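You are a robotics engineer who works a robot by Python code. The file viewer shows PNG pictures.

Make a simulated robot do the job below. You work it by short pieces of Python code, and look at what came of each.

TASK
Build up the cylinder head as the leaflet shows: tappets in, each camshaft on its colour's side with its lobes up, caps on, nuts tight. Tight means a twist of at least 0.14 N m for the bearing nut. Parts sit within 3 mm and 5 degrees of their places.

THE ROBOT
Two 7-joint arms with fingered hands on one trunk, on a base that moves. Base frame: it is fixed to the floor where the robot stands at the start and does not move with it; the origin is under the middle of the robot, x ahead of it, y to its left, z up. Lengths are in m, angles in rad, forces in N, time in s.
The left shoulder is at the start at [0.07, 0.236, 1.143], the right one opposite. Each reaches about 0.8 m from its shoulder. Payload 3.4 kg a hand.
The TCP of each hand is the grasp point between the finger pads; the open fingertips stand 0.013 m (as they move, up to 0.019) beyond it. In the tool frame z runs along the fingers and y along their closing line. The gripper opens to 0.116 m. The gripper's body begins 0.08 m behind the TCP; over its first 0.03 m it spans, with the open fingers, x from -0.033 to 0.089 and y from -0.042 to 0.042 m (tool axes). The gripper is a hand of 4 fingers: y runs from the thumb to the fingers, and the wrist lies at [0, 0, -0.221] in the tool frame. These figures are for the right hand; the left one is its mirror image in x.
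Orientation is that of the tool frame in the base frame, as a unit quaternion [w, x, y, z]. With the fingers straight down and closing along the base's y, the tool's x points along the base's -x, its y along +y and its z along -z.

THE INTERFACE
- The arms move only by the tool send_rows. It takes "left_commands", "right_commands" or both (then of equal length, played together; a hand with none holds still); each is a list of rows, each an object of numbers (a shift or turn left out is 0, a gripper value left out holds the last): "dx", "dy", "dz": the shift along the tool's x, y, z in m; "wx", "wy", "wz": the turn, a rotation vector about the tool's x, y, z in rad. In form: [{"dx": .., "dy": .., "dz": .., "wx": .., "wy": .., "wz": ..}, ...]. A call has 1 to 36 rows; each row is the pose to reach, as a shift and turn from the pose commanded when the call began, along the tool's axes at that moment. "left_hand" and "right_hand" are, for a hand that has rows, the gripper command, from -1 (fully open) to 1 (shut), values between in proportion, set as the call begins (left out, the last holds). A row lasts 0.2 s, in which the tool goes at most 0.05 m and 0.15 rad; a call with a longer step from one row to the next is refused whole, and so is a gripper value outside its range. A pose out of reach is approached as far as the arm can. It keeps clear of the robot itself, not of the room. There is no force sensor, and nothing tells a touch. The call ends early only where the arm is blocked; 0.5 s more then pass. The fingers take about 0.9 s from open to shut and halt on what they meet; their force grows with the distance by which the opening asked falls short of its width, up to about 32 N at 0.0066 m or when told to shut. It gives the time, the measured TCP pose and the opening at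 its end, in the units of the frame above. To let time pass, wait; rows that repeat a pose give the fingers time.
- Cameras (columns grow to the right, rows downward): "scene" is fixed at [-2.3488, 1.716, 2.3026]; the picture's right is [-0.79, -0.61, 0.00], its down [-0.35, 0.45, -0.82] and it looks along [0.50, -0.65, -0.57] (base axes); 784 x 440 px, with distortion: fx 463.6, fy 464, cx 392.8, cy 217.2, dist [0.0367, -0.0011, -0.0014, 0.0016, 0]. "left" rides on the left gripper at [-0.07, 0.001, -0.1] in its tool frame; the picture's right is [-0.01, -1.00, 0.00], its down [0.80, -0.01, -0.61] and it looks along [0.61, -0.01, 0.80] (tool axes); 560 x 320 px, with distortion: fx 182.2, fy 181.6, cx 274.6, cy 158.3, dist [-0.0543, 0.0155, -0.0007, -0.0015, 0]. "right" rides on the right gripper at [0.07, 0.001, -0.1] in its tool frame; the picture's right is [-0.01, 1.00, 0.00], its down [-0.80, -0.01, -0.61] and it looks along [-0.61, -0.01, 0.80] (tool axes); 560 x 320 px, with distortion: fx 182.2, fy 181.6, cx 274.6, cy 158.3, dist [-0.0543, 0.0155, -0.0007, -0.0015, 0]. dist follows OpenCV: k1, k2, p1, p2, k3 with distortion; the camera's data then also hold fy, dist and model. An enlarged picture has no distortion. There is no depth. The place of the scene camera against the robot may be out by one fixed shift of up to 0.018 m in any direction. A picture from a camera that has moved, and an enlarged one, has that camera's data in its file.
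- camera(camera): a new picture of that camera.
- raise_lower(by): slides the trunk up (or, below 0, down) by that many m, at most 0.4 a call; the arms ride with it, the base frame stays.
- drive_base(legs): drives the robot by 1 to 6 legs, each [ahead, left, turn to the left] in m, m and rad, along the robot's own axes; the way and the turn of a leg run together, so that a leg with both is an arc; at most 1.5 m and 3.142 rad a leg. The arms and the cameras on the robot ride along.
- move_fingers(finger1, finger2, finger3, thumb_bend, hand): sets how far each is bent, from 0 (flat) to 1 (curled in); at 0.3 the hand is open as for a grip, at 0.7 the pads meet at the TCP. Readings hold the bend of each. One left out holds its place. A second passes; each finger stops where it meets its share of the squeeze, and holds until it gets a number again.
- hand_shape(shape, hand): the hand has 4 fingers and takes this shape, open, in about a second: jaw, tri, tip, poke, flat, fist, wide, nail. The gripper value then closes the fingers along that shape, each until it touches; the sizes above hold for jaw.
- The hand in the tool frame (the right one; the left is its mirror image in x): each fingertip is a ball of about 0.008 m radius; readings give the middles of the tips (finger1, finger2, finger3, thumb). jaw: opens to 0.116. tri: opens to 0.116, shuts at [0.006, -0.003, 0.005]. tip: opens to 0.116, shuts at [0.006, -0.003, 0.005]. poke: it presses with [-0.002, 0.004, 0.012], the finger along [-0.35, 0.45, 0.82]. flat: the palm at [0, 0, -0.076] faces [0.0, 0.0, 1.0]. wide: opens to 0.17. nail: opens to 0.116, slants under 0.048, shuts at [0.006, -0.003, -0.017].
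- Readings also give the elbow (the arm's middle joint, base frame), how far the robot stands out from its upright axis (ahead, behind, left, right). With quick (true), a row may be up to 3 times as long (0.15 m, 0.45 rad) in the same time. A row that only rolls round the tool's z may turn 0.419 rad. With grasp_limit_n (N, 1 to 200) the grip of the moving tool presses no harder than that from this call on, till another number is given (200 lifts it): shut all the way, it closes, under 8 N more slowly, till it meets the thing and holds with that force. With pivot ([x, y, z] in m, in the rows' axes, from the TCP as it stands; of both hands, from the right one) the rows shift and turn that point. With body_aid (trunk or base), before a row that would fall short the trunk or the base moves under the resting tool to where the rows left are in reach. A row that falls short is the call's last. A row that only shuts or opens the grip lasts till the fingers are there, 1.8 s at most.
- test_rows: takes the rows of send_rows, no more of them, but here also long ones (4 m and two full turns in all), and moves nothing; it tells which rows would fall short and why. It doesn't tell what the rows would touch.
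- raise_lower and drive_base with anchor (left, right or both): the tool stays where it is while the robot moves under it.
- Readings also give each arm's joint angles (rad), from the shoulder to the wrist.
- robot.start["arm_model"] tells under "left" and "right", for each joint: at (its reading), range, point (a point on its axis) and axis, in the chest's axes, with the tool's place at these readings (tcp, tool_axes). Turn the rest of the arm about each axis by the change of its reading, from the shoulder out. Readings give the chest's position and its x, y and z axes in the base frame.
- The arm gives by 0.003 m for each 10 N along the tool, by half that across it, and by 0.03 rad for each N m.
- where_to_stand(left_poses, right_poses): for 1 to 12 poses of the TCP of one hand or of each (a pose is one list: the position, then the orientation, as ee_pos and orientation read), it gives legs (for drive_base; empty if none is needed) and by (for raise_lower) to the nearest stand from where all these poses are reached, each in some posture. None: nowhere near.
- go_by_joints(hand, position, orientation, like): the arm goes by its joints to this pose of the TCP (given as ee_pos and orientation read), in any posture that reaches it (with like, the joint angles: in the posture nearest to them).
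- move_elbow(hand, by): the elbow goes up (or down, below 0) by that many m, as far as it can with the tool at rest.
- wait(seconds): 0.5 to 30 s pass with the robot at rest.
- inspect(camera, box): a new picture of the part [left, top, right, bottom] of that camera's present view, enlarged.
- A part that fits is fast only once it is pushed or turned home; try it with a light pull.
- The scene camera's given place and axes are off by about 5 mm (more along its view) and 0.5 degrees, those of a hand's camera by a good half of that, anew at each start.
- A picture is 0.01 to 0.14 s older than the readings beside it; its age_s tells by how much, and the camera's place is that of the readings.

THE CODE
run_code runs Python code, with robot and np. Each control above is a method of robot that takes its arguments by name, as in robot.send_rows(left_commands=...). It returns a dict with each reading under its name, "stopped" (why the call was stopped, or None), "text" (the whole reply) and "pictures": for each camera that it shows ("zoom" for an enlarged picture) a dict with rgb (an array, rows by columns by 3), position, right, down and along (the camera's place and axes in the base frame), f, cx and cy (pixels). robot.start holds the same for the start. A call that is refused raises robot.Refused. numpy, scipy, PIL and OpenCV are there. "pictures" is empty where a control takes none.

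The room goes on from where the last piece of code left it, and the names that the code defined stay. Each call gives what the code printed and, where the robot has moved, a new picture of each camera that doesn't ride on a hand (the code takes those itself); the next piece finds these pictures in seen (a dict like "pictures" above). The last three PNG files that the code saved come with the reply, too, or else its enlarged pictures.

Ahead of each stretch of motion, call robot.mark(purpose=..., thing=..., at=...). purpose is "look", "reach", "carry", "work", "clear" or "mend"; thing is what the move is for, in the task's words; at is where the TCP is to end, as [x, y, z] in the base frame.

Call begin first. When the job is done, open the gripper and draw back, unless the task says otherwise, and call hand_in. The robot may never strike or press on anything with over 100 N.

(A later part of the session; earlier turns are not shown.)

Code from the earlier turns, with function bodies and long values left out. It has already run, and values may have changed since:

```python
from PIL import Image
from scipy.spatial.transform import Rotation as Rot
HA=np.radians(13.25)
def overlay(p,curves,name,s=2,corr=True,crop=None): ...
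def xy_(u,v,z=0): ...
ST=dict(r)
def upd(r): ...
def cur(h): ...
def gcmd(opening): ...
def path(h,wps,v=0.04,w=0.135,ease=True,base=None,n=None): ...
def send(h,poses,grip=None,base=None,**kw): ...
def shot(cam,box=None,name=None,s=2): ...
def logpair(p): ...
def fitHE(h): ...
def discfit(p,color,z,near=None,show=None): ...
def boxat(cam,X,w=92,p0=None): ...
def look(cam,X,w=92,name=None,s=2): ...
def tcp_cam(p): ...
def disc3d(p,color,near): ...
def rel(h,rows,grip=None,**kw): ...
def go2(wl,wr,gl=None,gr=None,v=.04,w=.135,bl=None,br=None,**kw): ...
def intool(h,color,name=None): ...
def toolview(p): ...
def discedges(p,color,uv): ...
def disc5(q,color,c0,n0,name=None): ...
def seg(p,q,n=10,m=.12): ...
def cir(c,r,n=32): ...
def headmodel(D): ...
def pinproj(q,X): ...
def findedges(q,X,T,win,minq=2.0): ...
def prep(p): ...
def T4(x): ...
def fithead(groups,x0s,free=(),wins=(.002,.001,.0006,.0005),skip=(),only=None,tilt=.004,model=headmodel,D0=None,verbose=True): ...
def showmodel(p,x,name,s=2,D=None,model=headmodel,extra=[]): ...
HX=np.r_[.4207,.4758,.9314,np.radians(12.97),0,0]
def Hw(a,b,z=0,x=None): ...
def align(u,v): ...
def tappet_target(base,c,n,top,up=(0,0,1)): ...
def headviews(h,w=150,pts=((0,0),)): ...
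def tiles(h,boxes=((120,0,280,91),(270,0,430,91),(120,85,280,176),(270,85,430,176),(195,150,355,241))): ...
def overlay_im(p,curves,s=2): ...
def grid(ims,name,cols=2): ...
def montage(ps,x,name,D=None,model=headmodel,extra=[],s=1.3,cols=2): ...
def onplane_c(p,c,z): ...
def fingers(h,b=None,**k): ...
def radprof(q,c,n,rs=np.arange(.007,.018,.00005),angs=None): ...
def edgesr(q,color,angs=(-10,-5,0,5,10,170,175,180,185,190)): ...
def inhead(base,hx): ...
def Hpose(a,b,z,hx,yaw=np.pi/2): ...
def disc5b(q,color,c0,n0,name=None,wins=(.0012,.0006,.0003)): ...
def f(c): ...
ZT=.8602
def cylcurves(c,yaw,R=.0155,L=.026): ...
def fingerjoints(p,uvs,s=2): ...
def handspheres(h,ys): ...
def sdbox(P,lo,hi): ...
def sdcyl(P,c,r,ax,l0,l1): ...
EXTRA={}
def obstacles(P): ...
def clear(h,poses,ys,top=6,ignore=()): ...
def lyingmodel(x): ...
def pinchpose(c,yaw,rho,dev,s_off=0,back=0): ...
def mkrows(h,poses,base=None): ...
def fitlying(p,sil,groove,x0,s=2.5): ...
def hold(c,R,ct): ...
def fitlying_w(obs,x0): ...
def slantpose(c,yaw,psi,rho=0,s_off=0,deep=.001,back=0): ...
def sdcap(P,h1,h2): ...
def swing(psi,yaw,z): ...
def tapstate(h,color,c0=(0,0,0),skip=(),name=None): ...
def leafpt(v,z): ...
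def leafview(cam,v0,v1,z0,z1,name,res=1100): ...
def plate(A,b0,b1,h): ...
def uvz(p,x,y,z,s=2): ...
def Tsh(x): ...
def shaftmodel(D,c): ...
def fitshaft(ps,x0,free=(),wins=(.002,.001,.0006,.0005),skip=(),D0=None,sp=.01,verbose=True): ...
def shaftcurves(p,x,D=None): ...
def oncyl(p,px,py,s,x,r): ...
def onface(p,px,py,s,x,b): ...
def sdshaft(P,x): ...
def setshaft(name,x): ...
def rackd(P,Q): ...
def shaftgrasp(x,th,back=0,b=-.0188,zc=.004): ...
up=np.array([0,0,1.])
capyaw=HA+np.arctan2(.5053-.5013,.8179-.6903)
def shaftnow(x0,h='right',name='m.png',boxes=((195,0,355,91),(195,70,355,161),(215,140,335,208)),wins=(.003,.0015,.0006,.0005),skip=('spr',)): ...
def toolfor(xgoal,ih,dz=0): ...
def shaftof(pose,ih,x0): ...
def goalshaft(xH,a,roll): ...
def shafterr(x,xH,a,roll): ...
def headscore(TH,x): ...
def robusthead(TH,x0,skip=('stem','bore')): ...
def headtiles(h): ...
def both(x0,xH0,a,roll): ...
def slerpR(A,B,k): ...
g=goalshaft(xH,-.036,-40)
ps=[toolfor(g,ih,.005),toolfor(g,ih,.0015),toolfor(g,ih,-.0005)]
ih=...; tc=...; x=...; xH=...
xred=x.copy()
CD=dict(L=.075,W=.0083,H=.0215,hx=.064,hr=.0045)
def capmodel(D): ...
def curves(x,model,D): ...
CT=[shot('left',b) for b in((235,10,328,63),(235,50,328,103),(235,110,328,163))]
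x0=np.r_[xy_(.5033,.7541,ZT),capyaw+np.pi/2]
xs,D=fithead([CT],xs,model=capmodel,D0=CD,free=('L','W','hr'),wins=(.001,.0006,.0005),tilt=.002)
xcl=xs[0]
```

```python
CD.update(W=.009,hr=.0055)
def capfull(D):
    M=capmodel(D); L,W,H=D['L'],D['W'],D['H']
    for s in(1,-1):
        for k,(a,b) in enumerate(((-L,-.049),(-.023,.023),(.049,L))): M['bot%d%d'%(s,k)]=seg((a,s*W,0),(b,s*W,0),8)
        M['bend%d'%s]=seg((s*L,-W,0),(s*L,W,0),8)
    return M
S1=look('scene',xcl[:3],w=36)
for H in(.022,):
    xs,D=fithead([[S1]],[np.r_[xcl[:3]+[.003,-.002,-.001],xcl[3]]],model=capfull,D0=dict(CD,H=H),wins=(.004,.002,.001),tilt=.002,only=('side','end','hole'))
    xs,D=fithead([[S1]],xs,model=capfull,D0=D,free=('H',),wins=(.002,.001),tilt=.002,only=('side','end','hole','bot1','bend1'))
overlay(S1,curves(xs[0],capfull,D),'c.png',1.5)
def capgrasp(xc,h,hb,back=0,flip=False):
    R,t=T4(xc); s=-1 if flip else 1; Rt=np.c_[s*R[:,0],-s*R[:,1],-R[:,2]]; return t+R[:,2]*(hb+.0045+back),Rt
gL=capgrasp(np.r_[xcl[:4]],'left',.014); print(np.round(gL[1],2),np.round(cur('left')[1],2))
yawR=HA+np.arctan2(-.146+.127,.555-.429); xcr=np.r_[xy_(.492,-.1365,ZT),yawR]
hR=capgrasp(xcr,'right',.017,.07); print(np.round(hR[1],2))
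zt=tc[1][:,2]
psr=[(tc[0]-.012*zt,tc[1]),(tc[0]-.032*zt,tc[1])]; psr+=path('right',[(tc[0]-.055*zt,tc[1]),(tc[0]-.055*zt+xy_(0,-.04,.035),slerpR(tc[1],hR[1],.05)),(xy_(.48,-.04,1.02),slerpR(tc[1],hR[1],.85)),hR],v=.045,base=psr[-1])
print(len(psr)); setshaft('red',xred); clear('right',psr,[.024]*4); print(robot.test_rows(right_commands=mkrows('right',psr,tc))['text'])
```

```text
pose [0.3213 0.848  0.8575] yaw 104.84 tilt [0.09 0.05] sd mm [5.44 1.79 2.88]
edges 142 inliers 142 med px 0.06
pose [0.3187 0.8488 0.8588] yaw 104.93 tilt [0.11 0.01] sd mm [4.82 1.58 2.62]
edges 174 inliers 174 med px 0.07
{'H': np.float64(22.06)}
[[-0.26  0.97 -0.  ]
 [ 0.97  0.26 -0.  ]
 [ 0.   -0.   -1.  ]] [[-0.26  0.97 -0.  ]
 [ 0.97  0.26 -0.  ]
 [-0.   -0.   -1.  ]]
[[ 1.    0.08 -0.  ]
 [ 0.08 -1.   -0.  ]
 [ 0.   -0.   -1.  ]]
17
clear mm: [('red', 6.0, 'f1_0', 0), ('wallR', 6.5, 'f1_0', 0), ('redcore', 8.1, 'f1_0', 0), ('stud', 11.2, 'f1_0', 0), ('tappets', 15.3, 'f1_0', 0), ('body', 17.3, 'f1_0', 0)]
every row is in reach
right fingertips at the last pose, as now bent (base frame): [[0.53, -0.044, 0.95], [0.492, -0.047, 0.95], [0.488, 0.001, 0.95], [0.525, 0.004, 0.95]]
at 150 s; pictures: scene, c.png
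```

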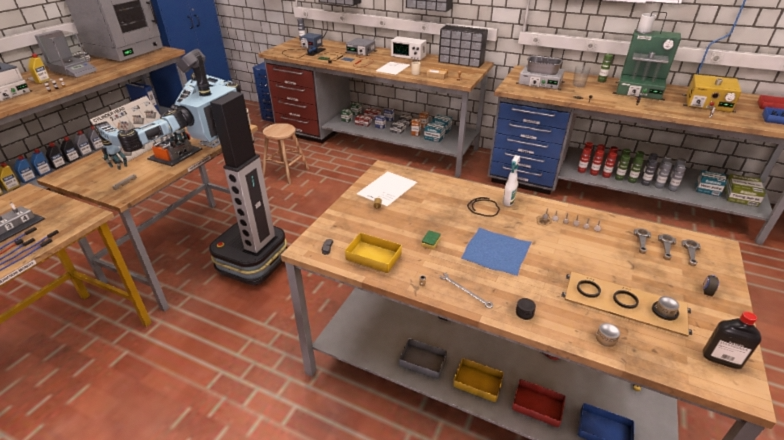

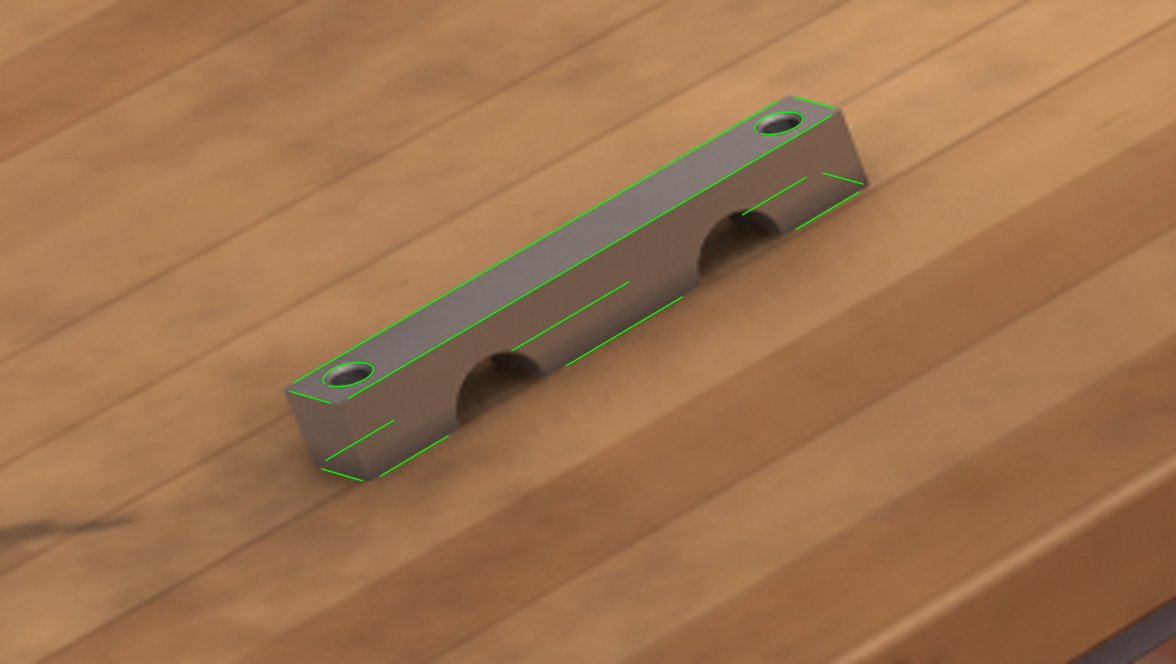

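```python
CD['H']=.022; xcl[2]-=.0005; gL=capgrasp(xcl[:4],'left',.014)
def send2(pl,pr,bl,br,gl=None,gr=None,**kw):
    n=max(len(pl),len(pr)); pl=pl+[pl[-1]]*(n-len(pl)); pr=pr+[pr[-1]]*(n-len(pr))
    a=dict(left_commands=mkrows('left',pl,bl),right_commands=mkrows('right',pr,br))
    if gl is not None:a['left_hand']=gl
    if gr is not None:a['right_hand']=gr
    a.update(kw); return upd(robot.send_rows(**a))
def cappose(x0,h,name='m.png',wins=(.004,.002,.001,.0005),tilt=.02,boxes=None,only=None):
    p0=shot(h); R,t=T4(x0); T=[]
    for X in((-.062,0,.022),(0,0,.022),(.062,0,.022)):
        c=R@np.array(X)+t; d=np.linalg.norm(c-p0['position']); T.append(shot(h,boxat(h,c,w=float(np.clip(18/d,93,200)),p0=p0)))
    best=None
    for W in(wins,wins[1:]):
        xs,_=fithead([T],[x0],model=capmodel,D0=CD,wins=W,tilt=tilt,verbose=False,only=only); sc=modelscore(T,xs[0],capmodel,CD)
        if best is None or sc>best[0]: best=(sc,xs[0])
    x=best[1]; tc=tcp_cam(p0); R,t=T4(x); ih=(tc[1].T@(t-tc[0]),tc[1].T@R)
    print(h,'cap',np.round(x[:3],4),np.round(np.degrees(x[3:]),2),'score',round(best[0]),'in hand',np.round(ih[0]*1000,1),'x-axis y,z deg',np.round(np.degrees(ih[1][1:,0]),2),'z-axis y deg',round(float(np.degrees(ih[1][1,2])),2))
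    grid([overlay_im(p,curves(x,capmodel,CD),1.4) for p in T]+[np.array(Image.fromarray(p0['rgb']).resize((784,448),Image.LANCZOS))],name); return x,tc,ih
def modelscore(T,x,model,D):
    R,t=T4(x); M=model(D); X=np.vstack([a[0] for a in M.values()])@R.T+t; Tn=np.vstack([a[1] for a in M.values()])@R.T; n=0
    for p in T:
        q=prep(p); e=findedges(q,X,Tn,.0005)
        if e:
            i=np.array([a[0] for a in e]); d=((pinproj(q,X[i])[0]-np.array([a[1] for a in e]))*np.array([a[2] for a in e])).sum(1); n+=np.exp(-(d/1.)**2).sum()
    return n
robot.mark(purpose='reach',thing='left cap (left hand) and right cap (right hand)',at=[float(a) for a in gL[0]])
bl=tcp_cam(shot('left')); psl=path('left',[capgrasp(xcl[:4],'left',.014,.04),gL],v=.015,base=bl)
send2(psl,psr,bl,tc,gl=gcmd(.036))
print(ST['left_joint angles'],ST['right_joint angles'])
xcl,tcl,ihl=cappose(xcl,'left','ml.png',tilt=.003); xcr,tcr,ihr=cappose(xcr,'right','mr.png',wins=(.007,.004,.002,.001,.0005),tilt=.003)
```

```text
[1.054, 1.543, -1.443, 1.862, -1.705, 1.199, -2.772] [1.593, 1.676, -1.758, 1.965, -1.639, 1.421, -1.119]
left cap [0.3136 0.8486 0.8596] [104.82  -0.04  -0.07] score 159 in hand [ 0.   1.3 17.5] x-axis y,z deg [ 0.22 -0.05] z-axis y deg 0.23
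right cap [ 0.5091 -0.0171  0.8623] [ 4.12 -0.03 -0.02] score 142 in hand [ 3.  -3.4 91.1] x-axis y,z deg [ 0.31 -0.06] z-axis y deg 0.18
at 154 s; pictures: scene, ml.png, mr.png
```

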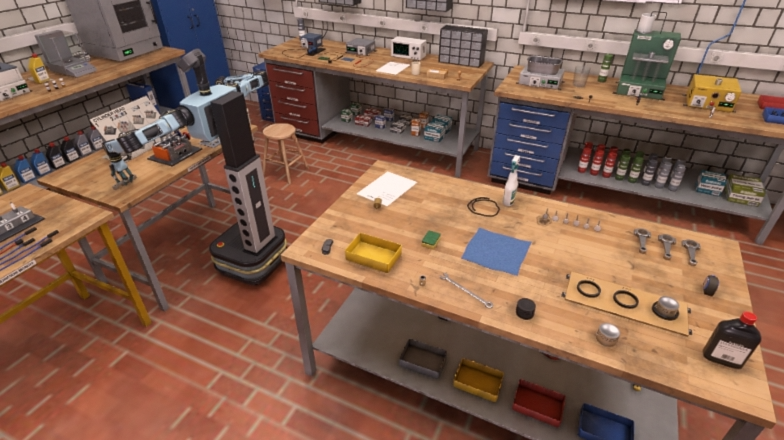

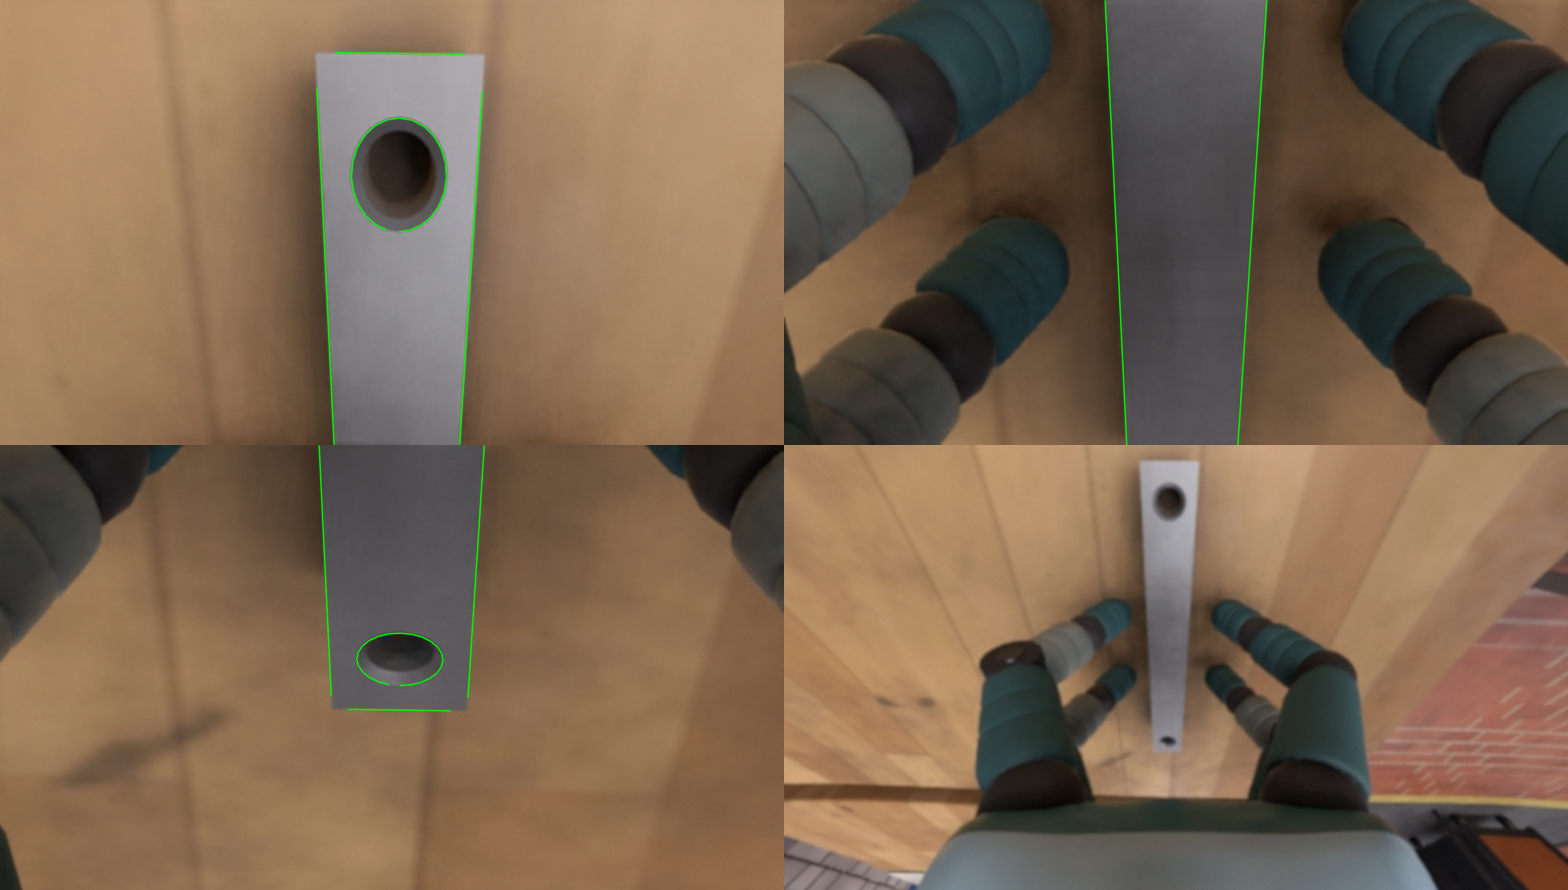

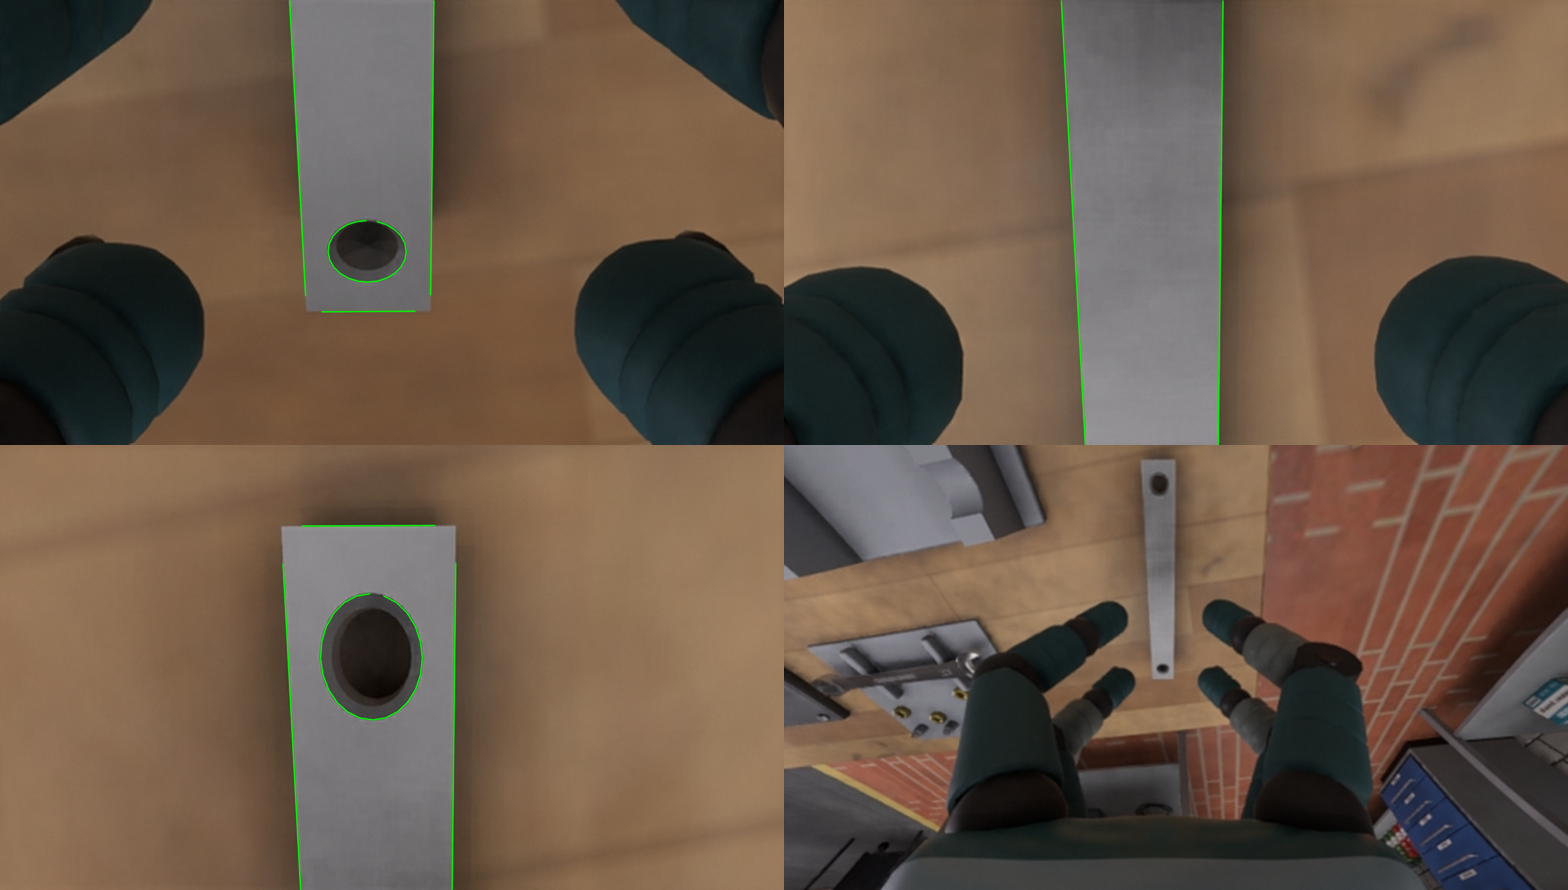

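```python
gR=capgrasp(xcr[:4],'right',.0165)
psr=path('right',[capgrasp(xcr[:4],'right',.0165,.03),gR],v=.018,base=tcr)
send2([tcl],psr,tcl,tcr,gl=1,grasp_limit_n=22)
print(ST['left_opening'],ST['left_fingertips'])
xcl,tcl,ihl=cappose(xcl,'left','ml.png'); xcr,tcr,ihr=cappose(xcr,'right','mr.png',tilt=.003)
```

```text
0.0138 [[-0.019, 0.0156, 0.0048], [0.0189, 0.0152, 0.0037], [0.019, -0.0135, 0.004], [-0.018, -0.0125, 0.0044]]
left cap [0.3137 0.8488 0.8598] [105.03   0.56  -0.04] score 159 in hand [ 0.1  1.1 16.9] x-axis y,z deg [-0.   -0.02] z-axis y deg 0.82
right cap [ 0.5089 -0.0181  0.8624] [ 4.12 -0.02  0.1 ] score 158 in hand [-1.4  0.  21.4] x-axis y,z deg [-0.09  0.22] z-axis y deg 0.03
at 155 s; pictures: scene, ml.png, mr.png
```

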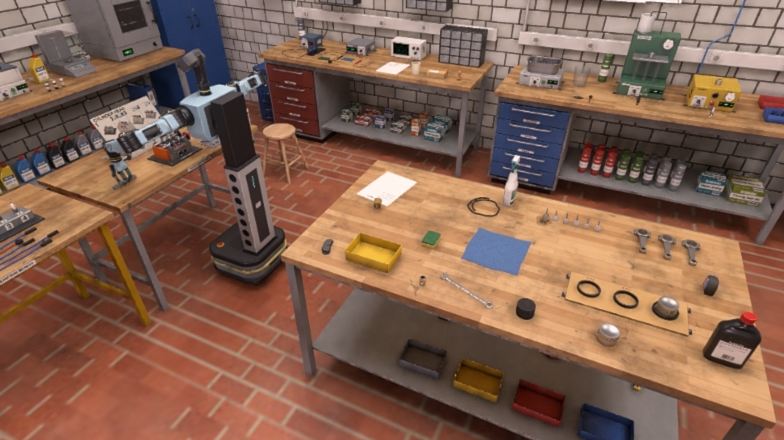

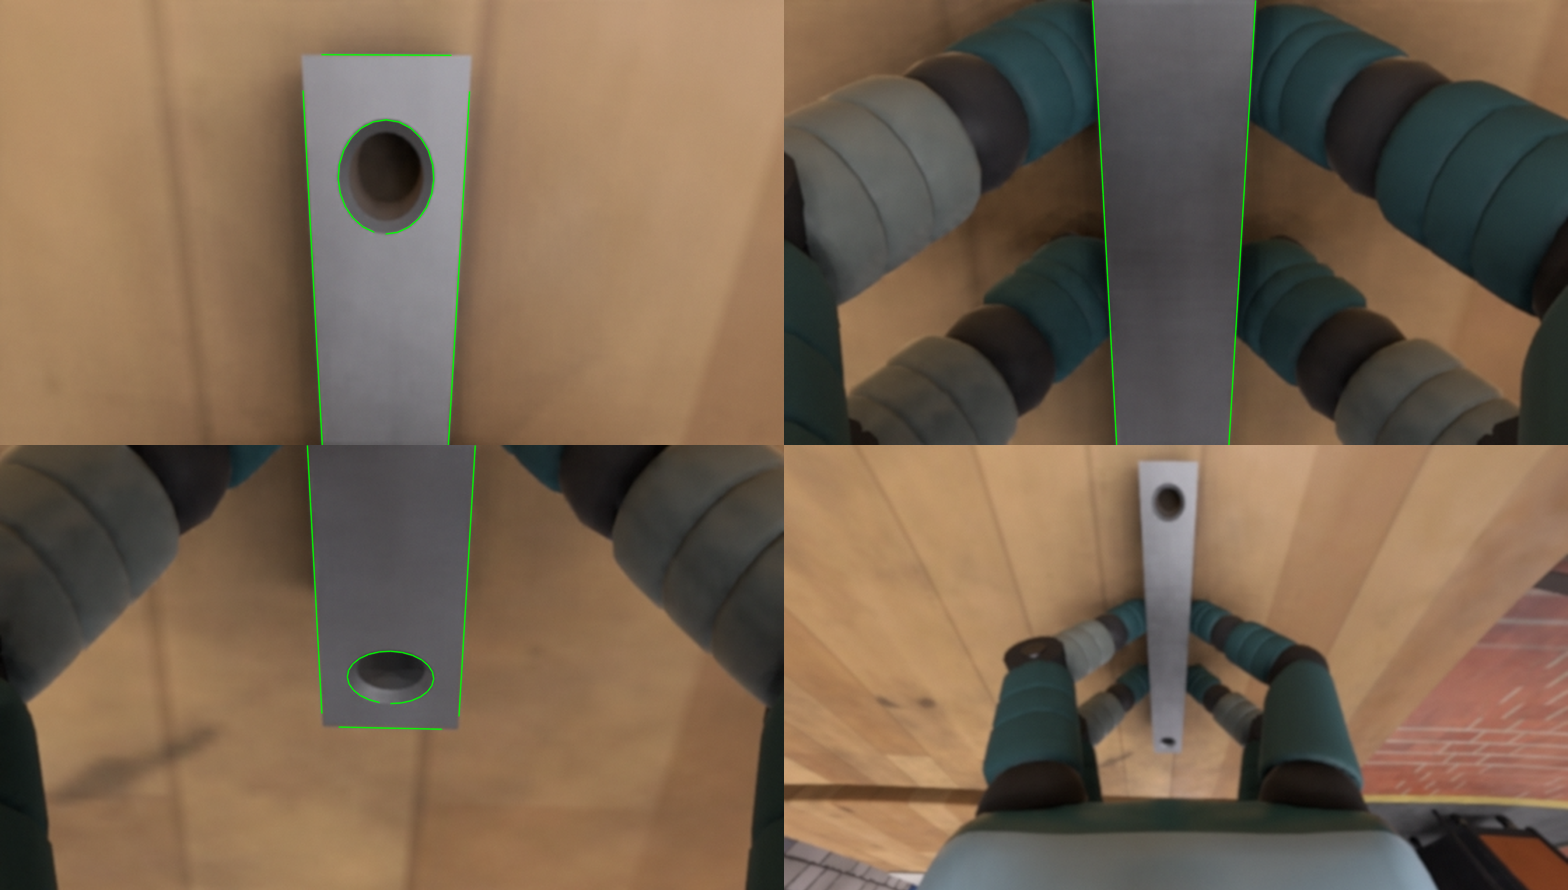

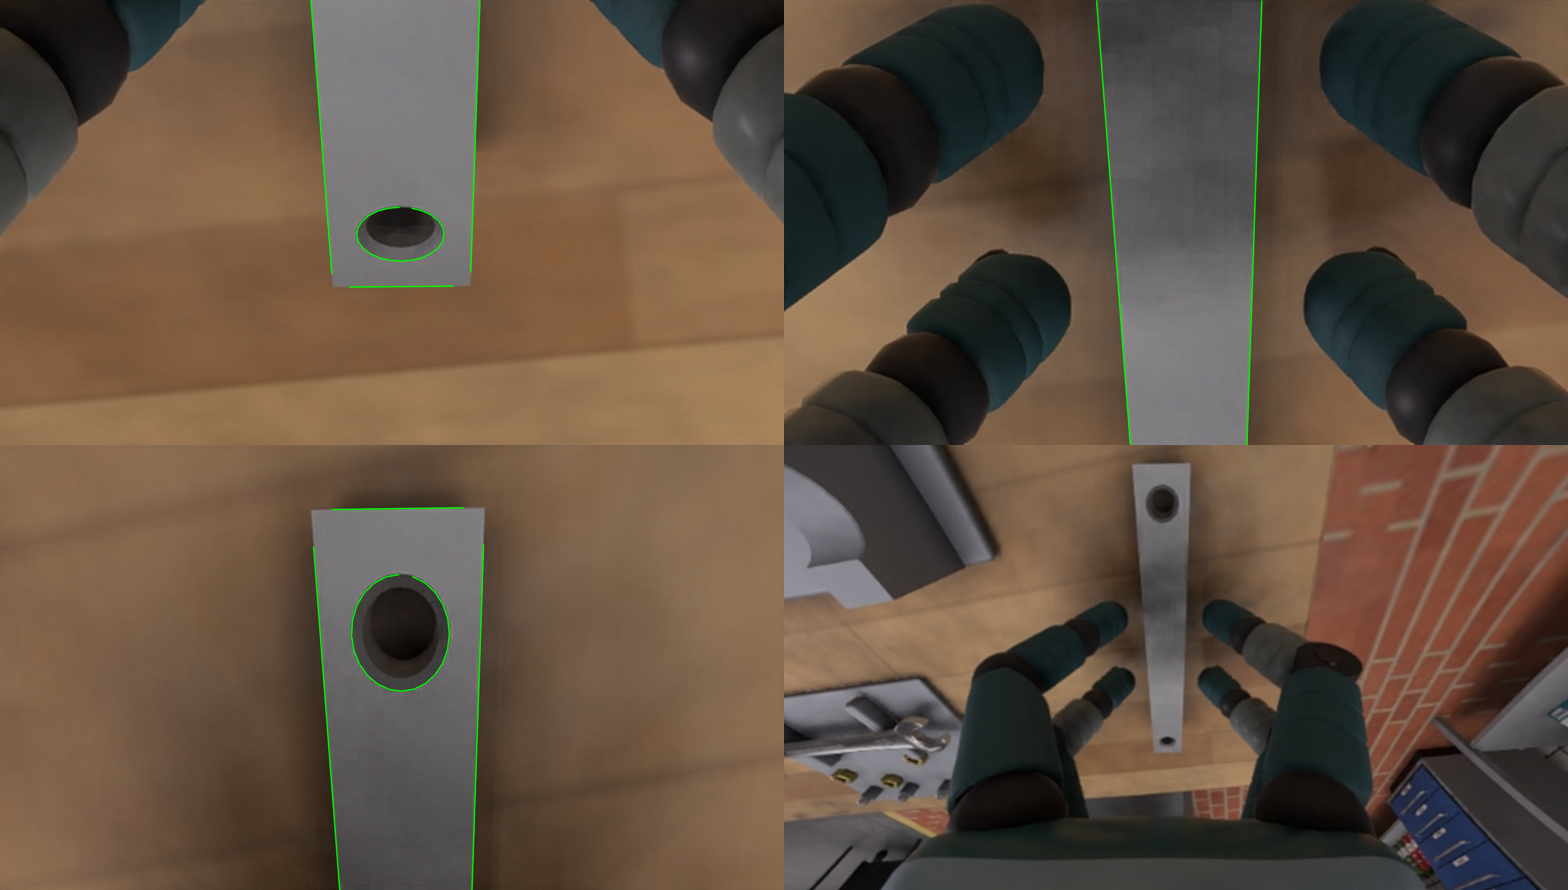

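```python
def capgoal(xH,b,ih,dz,flip=False):
    R,t=T4(xH); Rc=R@(np.diag([-1,-1,1.]) if flip else np.eye(3)); Rt=Rc@ih[1].T; return R@[0,b,.0245+dz]+t-Rt@ih[0],Rt
def capof(pose,ih):
    R=pose[1]@ih[1]; yaw=np.arctan2(R[1,0],R[0,0]); w=Rot.from_matrix(Rot.from_euler('z',-yaw).as_matrix()@R).as_rotvec(); return np.r_[pose[0]+pose[1]@ih[0],yaw,w[0],w[1]]
ih0=(ihl[0],np.diag([1,-1,-1.]))
hov=capgoal(HX,.062,ih0,.045,flip=True); print(np.round(hov[1],2))
wps=[(tcl[0]+.04*up,tcl[1]),(xy_(.508,.68,1.0),slerpR(tcl[1],hov[1],.35)),(hov[0]+xy_(0,.04,.018),slerpR(tcl[1],hov[1],.97)),hov]
psl=path('left',wps,v=.04,base=tcl); print(len(psl)); EXTRA.pop('capL',None); clear('left',psl,[.014]*4)
for pz in psl:
    R,t=T4(capof(pz,ihl)); S=np.array([[a,0,.009] for a in np.linspace(-.066,.066,12)]); O=obstacles(S@R.T+t); m={k:v.min()-.011 for k,v in O.items()}; k=min(m,key=m.get); print(k,round(m[k]*1000),end='; ')
rt=robot.test_rows(left_commands=mkrows('left',psl,tcl))['text']; print(rt)
if rt.startswith('every'):
    robot.mark(purpose='carry',thing='left cap',at=[float(a) for a in hov[0]])
    send2(psl,[(tcr[0]+tcr[1]@[-.0014,0,.0002],tcr[1])],tcl,tcr); print(ST['left_joint angles'],ST['left_opening'])
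    tcl=tcp_cam(shot('left')); xcl,tcl,ihl=cappose(capof(tcl,ihl),'left','ml.png',wins=(.002,.001,.0005))
    TH=headtiles('left'); xHl=robusthead(TH,HX+np.r_[-.001,.001,-.001,0][:len(HX)] if len(HX)==4 else HX); montage(TH[:4],xHl,'h.png',s=1.3)
```

```text
[[-0.97 -0.22  0.  ]
 [-0.22  0.97  0.  ]
 [ 0.    0.   -1.  ]]
15
clear mm: [('bench', 26.0, 'th_0', 0), ('blue', 39.6, 'f1_0', 14), ('red', 39.9, 'f2_0', 14), ('stud', 41.4, 'f1_0', 14), ('bluecore', 41.6, 'f1_0', 14), ('redcore', 41.9, 'f2_0', 14)]
bench 20; bench 52; bench 77; bench 98; bench 113; bench 123; bench 131; blue 116; blue 100; blue 84; blue 70; blue 58; stud 44; stud 20; stud 11; every row is in reach
left fingertips at the last pose, as now bent (base frame): [[0.422, 0.555, 1.016], [0.385, 0.547, 1.016], [0.392, 0.519, 1.016], [0.427, 0.529, 1.016]]
[1.354, 0.716, -1.292, 2.054, -1.658, 1.765, -0.278] 0.0141
left cap [0.408  0.5342 1.0024] [-166.99    0.86    0.15] score 149 in hand [-0.   1.1 16.8] x-axis y,z deg [-0.23 -0.08] z-axis y deg 0.76
head [0.4205 0.4731 0.9295] [12.89  0.06  0.34] scores [180, 180, 86, 84, 75]
at 160 s; pictures: scene, ml.png, h.png
```

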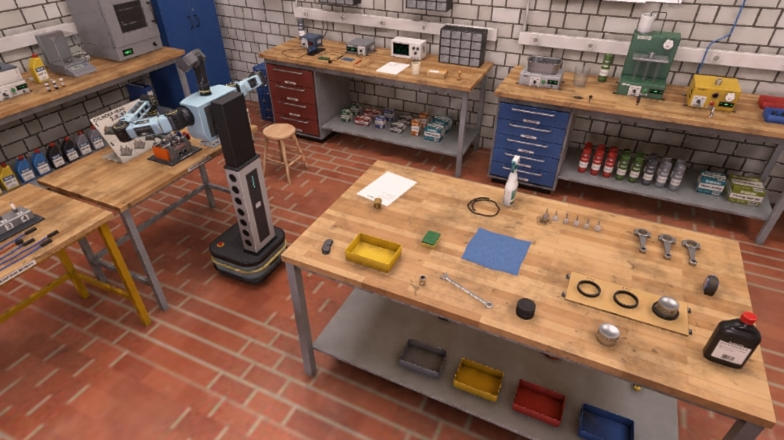

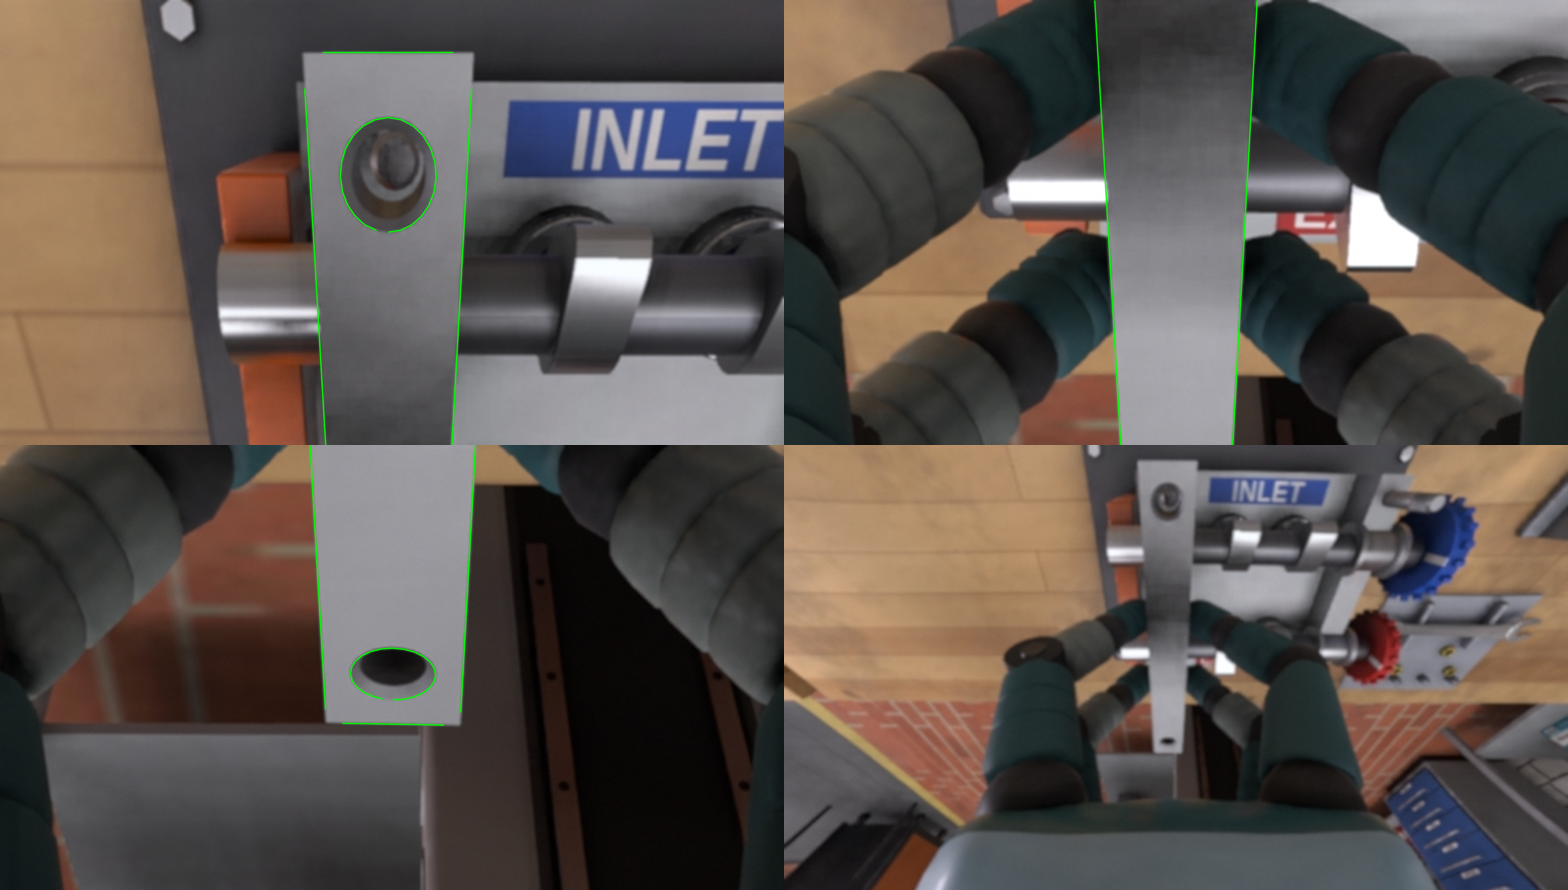

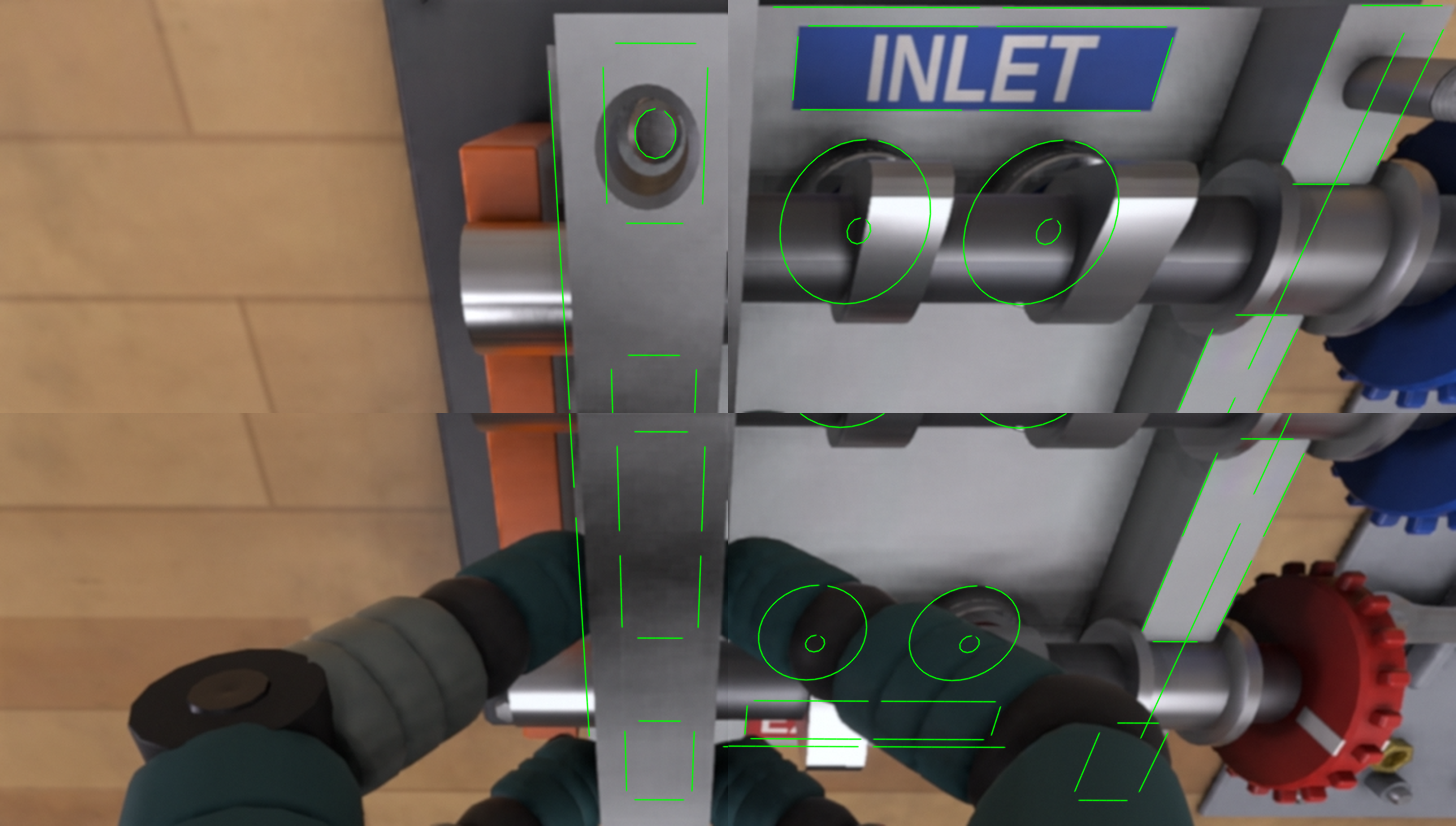

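```python
def caperr(xc,xH,b):
    R,t=T4(xH); Rc,tc_=T4(xc); E=[]
    for s in(1,-1):
        Q=R.T@(tc_+Rc[:,0]*s*.064-t); E.append((np.sign(Q[0]),np.round((Q-[np.sign(Q[0])*.064,b,.0245])*1000,1)))
    E.sort(key=lambda a:-a[0]); print('holes vs studs: far',E[0][1],'near',E[1][1],'lean',np.round(np.degrees((R.T@Rc[:,2])[:2]),2)); return np.array([E[0][1],E[1][1]])
caperr(xcl,xHl,.062)
psl=[capgoal(xHl,.062,ihl,dz,True) for dz in(.040,.035)]
tcr=tcp_cam(shot('right')); send2(psl,[tcr],tcl,tcr,gr=1,grasp_limit_n=22); print(ST['right_opening'])
tcl=tcp_cam(shot('left')); xcl,tcl,ihl=cappose(capof(tcl,ihl),'left','ml.png',wins=(.002,.001,.0005))
TH=headtiles('left'); xHl=robusthead(TH,xHl); caperr(xcl,xHl,.062)
S1=look('scene',Hw(0,.062,.06),w=36,name='s.png',s=1.6)
xcr,tcr,ihr=cappose(xcr,'right','mr.png')
```

```text
holes vs studs: far [ 0.9  0.5 48.9] near [ 0.9  0.2 47.8] lean [-0.49  0.92]
0.0164
left cap [0.4066 0.536  0.9894] [-167.02   -0.14   -0.43] score 142 in hand [-0.   1.1 16.8] x-axis y,z deg [-0.23 -0.06] z-axis y deg 0.78
head [0.4211 0.4737 0.9289] [13.02 -1.02 -0.04] scores [168, 167, 114, 102, 97]
holes vs studs: far [ 0.   0.9 36.6] near [ 0.   1.  37.7] lean [ 0.48 -1.17]
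right cap [ 0.5099 -0.0169  0.8612] [4.13 0.07 0.16] score 155 in hand [-0.4  0.7 20.5] x-axis y,z deg [-0.1   0.23] z-axis y deg 0.05
at 161 s; pictures: scene, ml.png, s.png, mr.png
```

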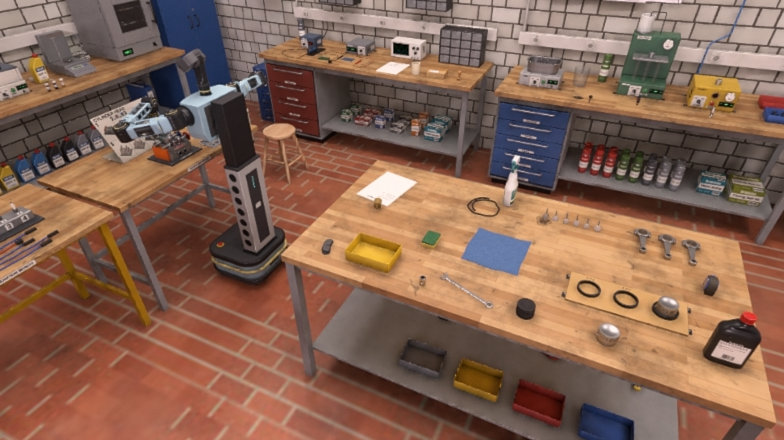

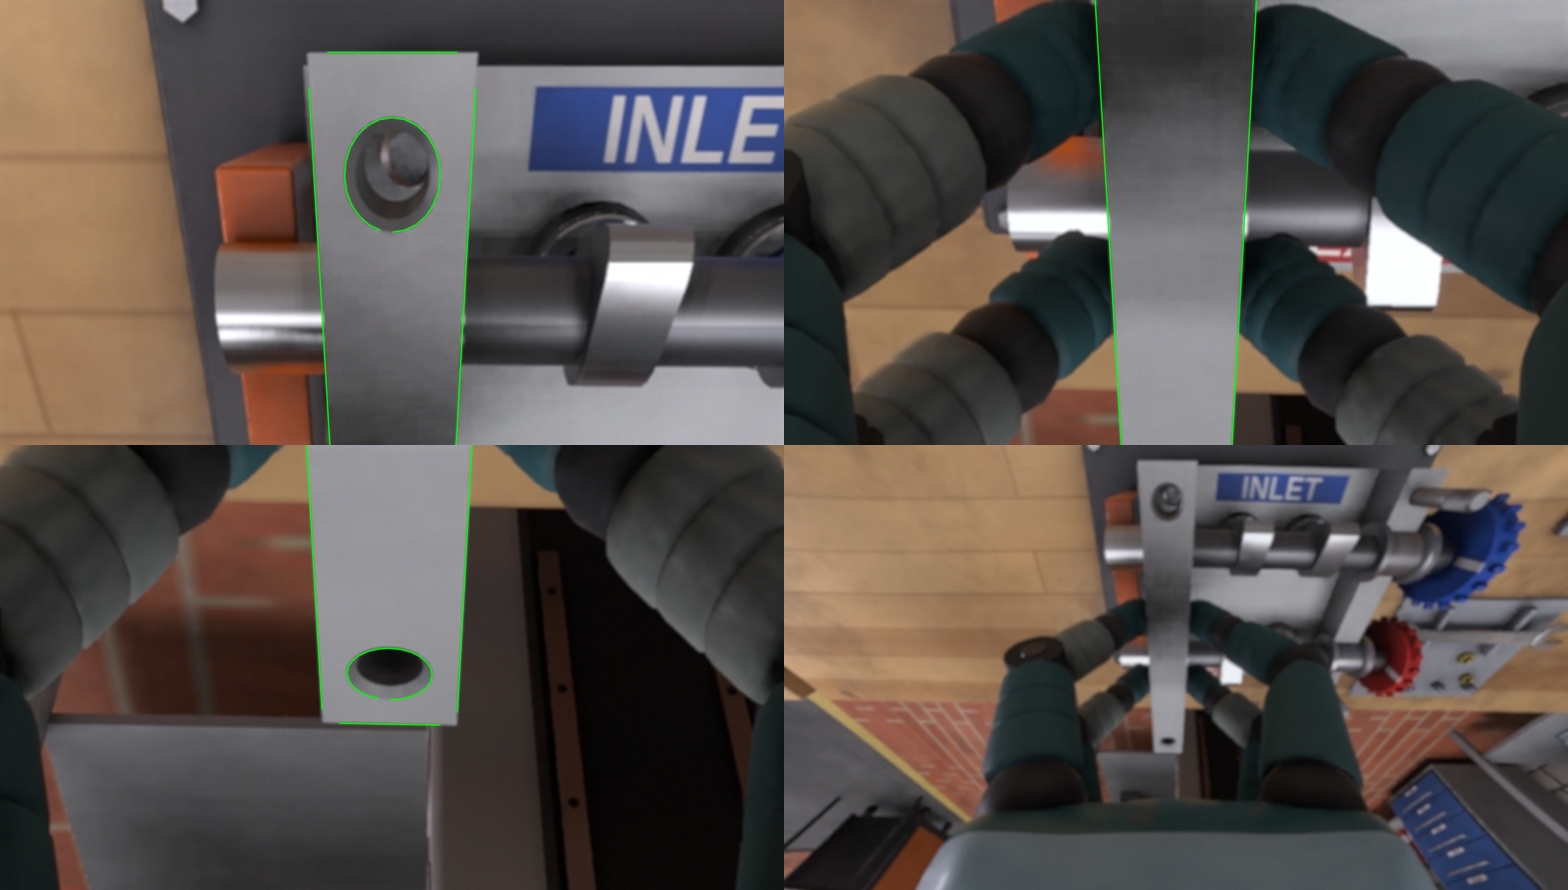

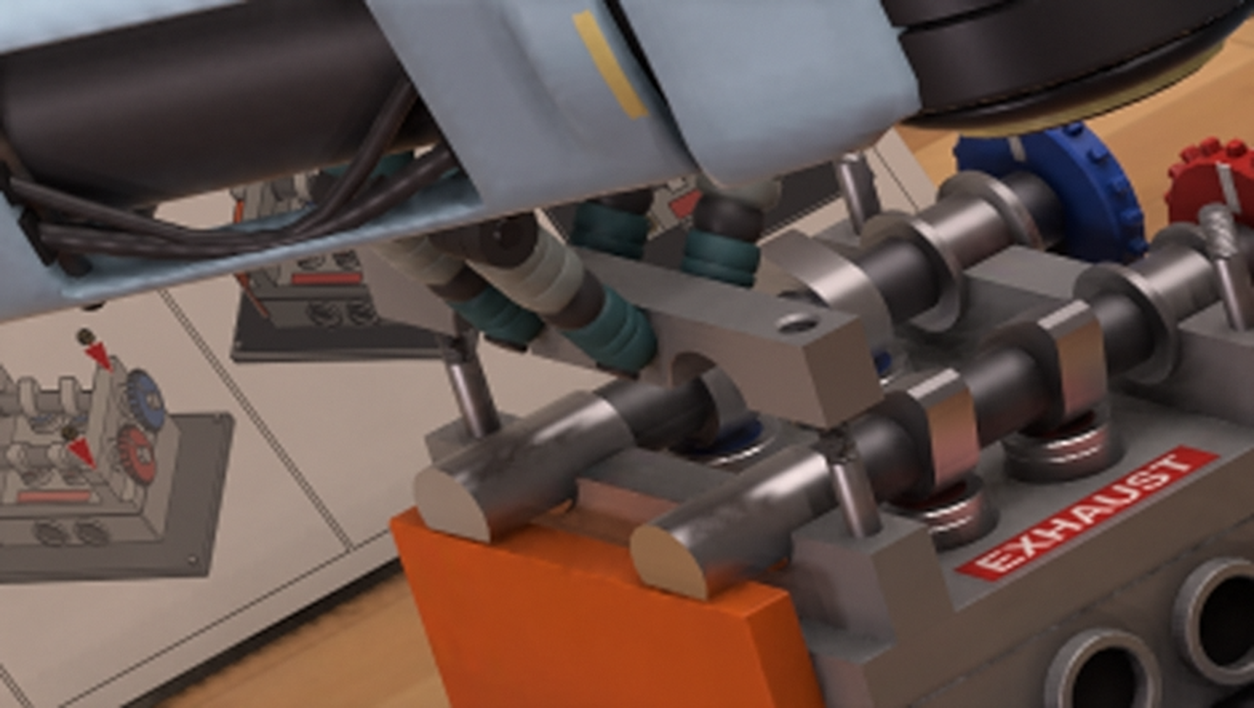

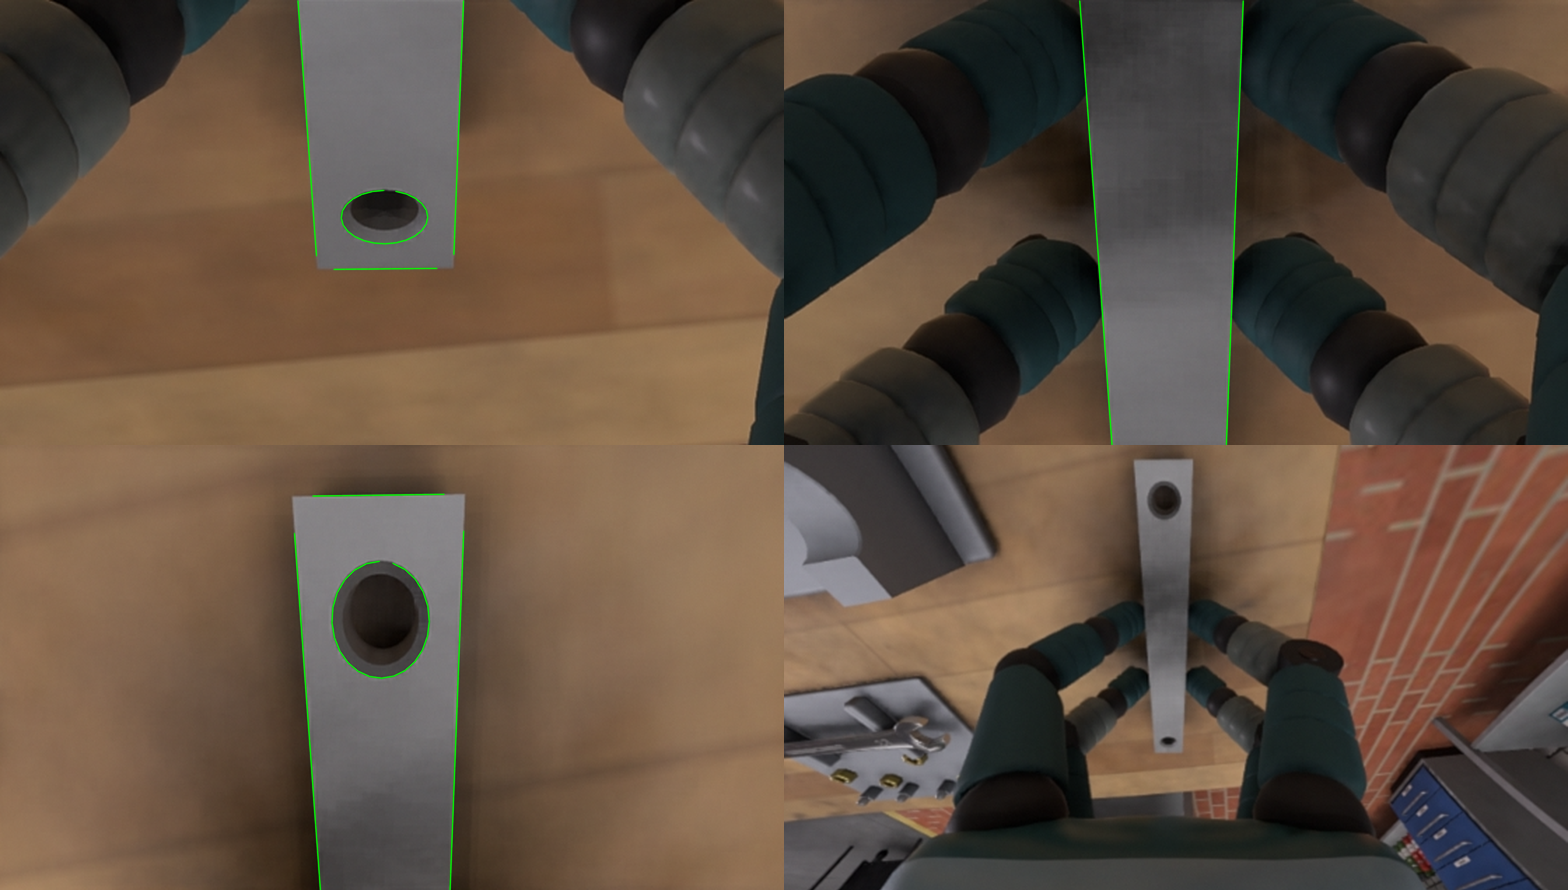

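```python
def level(xH,b):
    "the head made upright about the middle of that wall's stud tips"
    c=Hw(0,b,.0565,xH); x=np.r_[0,0,0,xH[3]]; x[:3]=c-Hw(0,b,.0565,x); return x
xHu=level(xHl,.062); xHu[3]=np.radians(12.97); caperr(xcl,xHu,.062)
psl=[capgoal(xHu,.062,ihl,dz,True) for dz in(.035,.033,.030,.027,.024)]
send('left',psl,base=tcl)
tcl=tcp_cam(shot('left')); xcl,tcl,ihl2=cappose(capof(tcl,ihl),'left','ml.png',wins=(.002,.001,.0005)); caperr(xcl,xHu,.062)
S1=look('scene',Hw(0,.062,.06),w=36,name='s.png',s=1.6)
```

```text
holes vs studs: far [-0.1  1.1 36.7] near [-0.1  1.  37.6] lean [ 0.43 -0.14]
left cap [0.4061 0.5352 0.9745] [-167.16   -0.31   -0.39] score 150 in hand [-0.1  1.  16.8] x-axis y,z deg [-0.14  0.06] z-axis y deg 0.56
holes vs studs: far [-0.8  0.2 21.8] near [-0.8  0.5 22.6] lean [ 0.39 -0.31]
at 162 s; pictures: scene, ml.png, s.png
```

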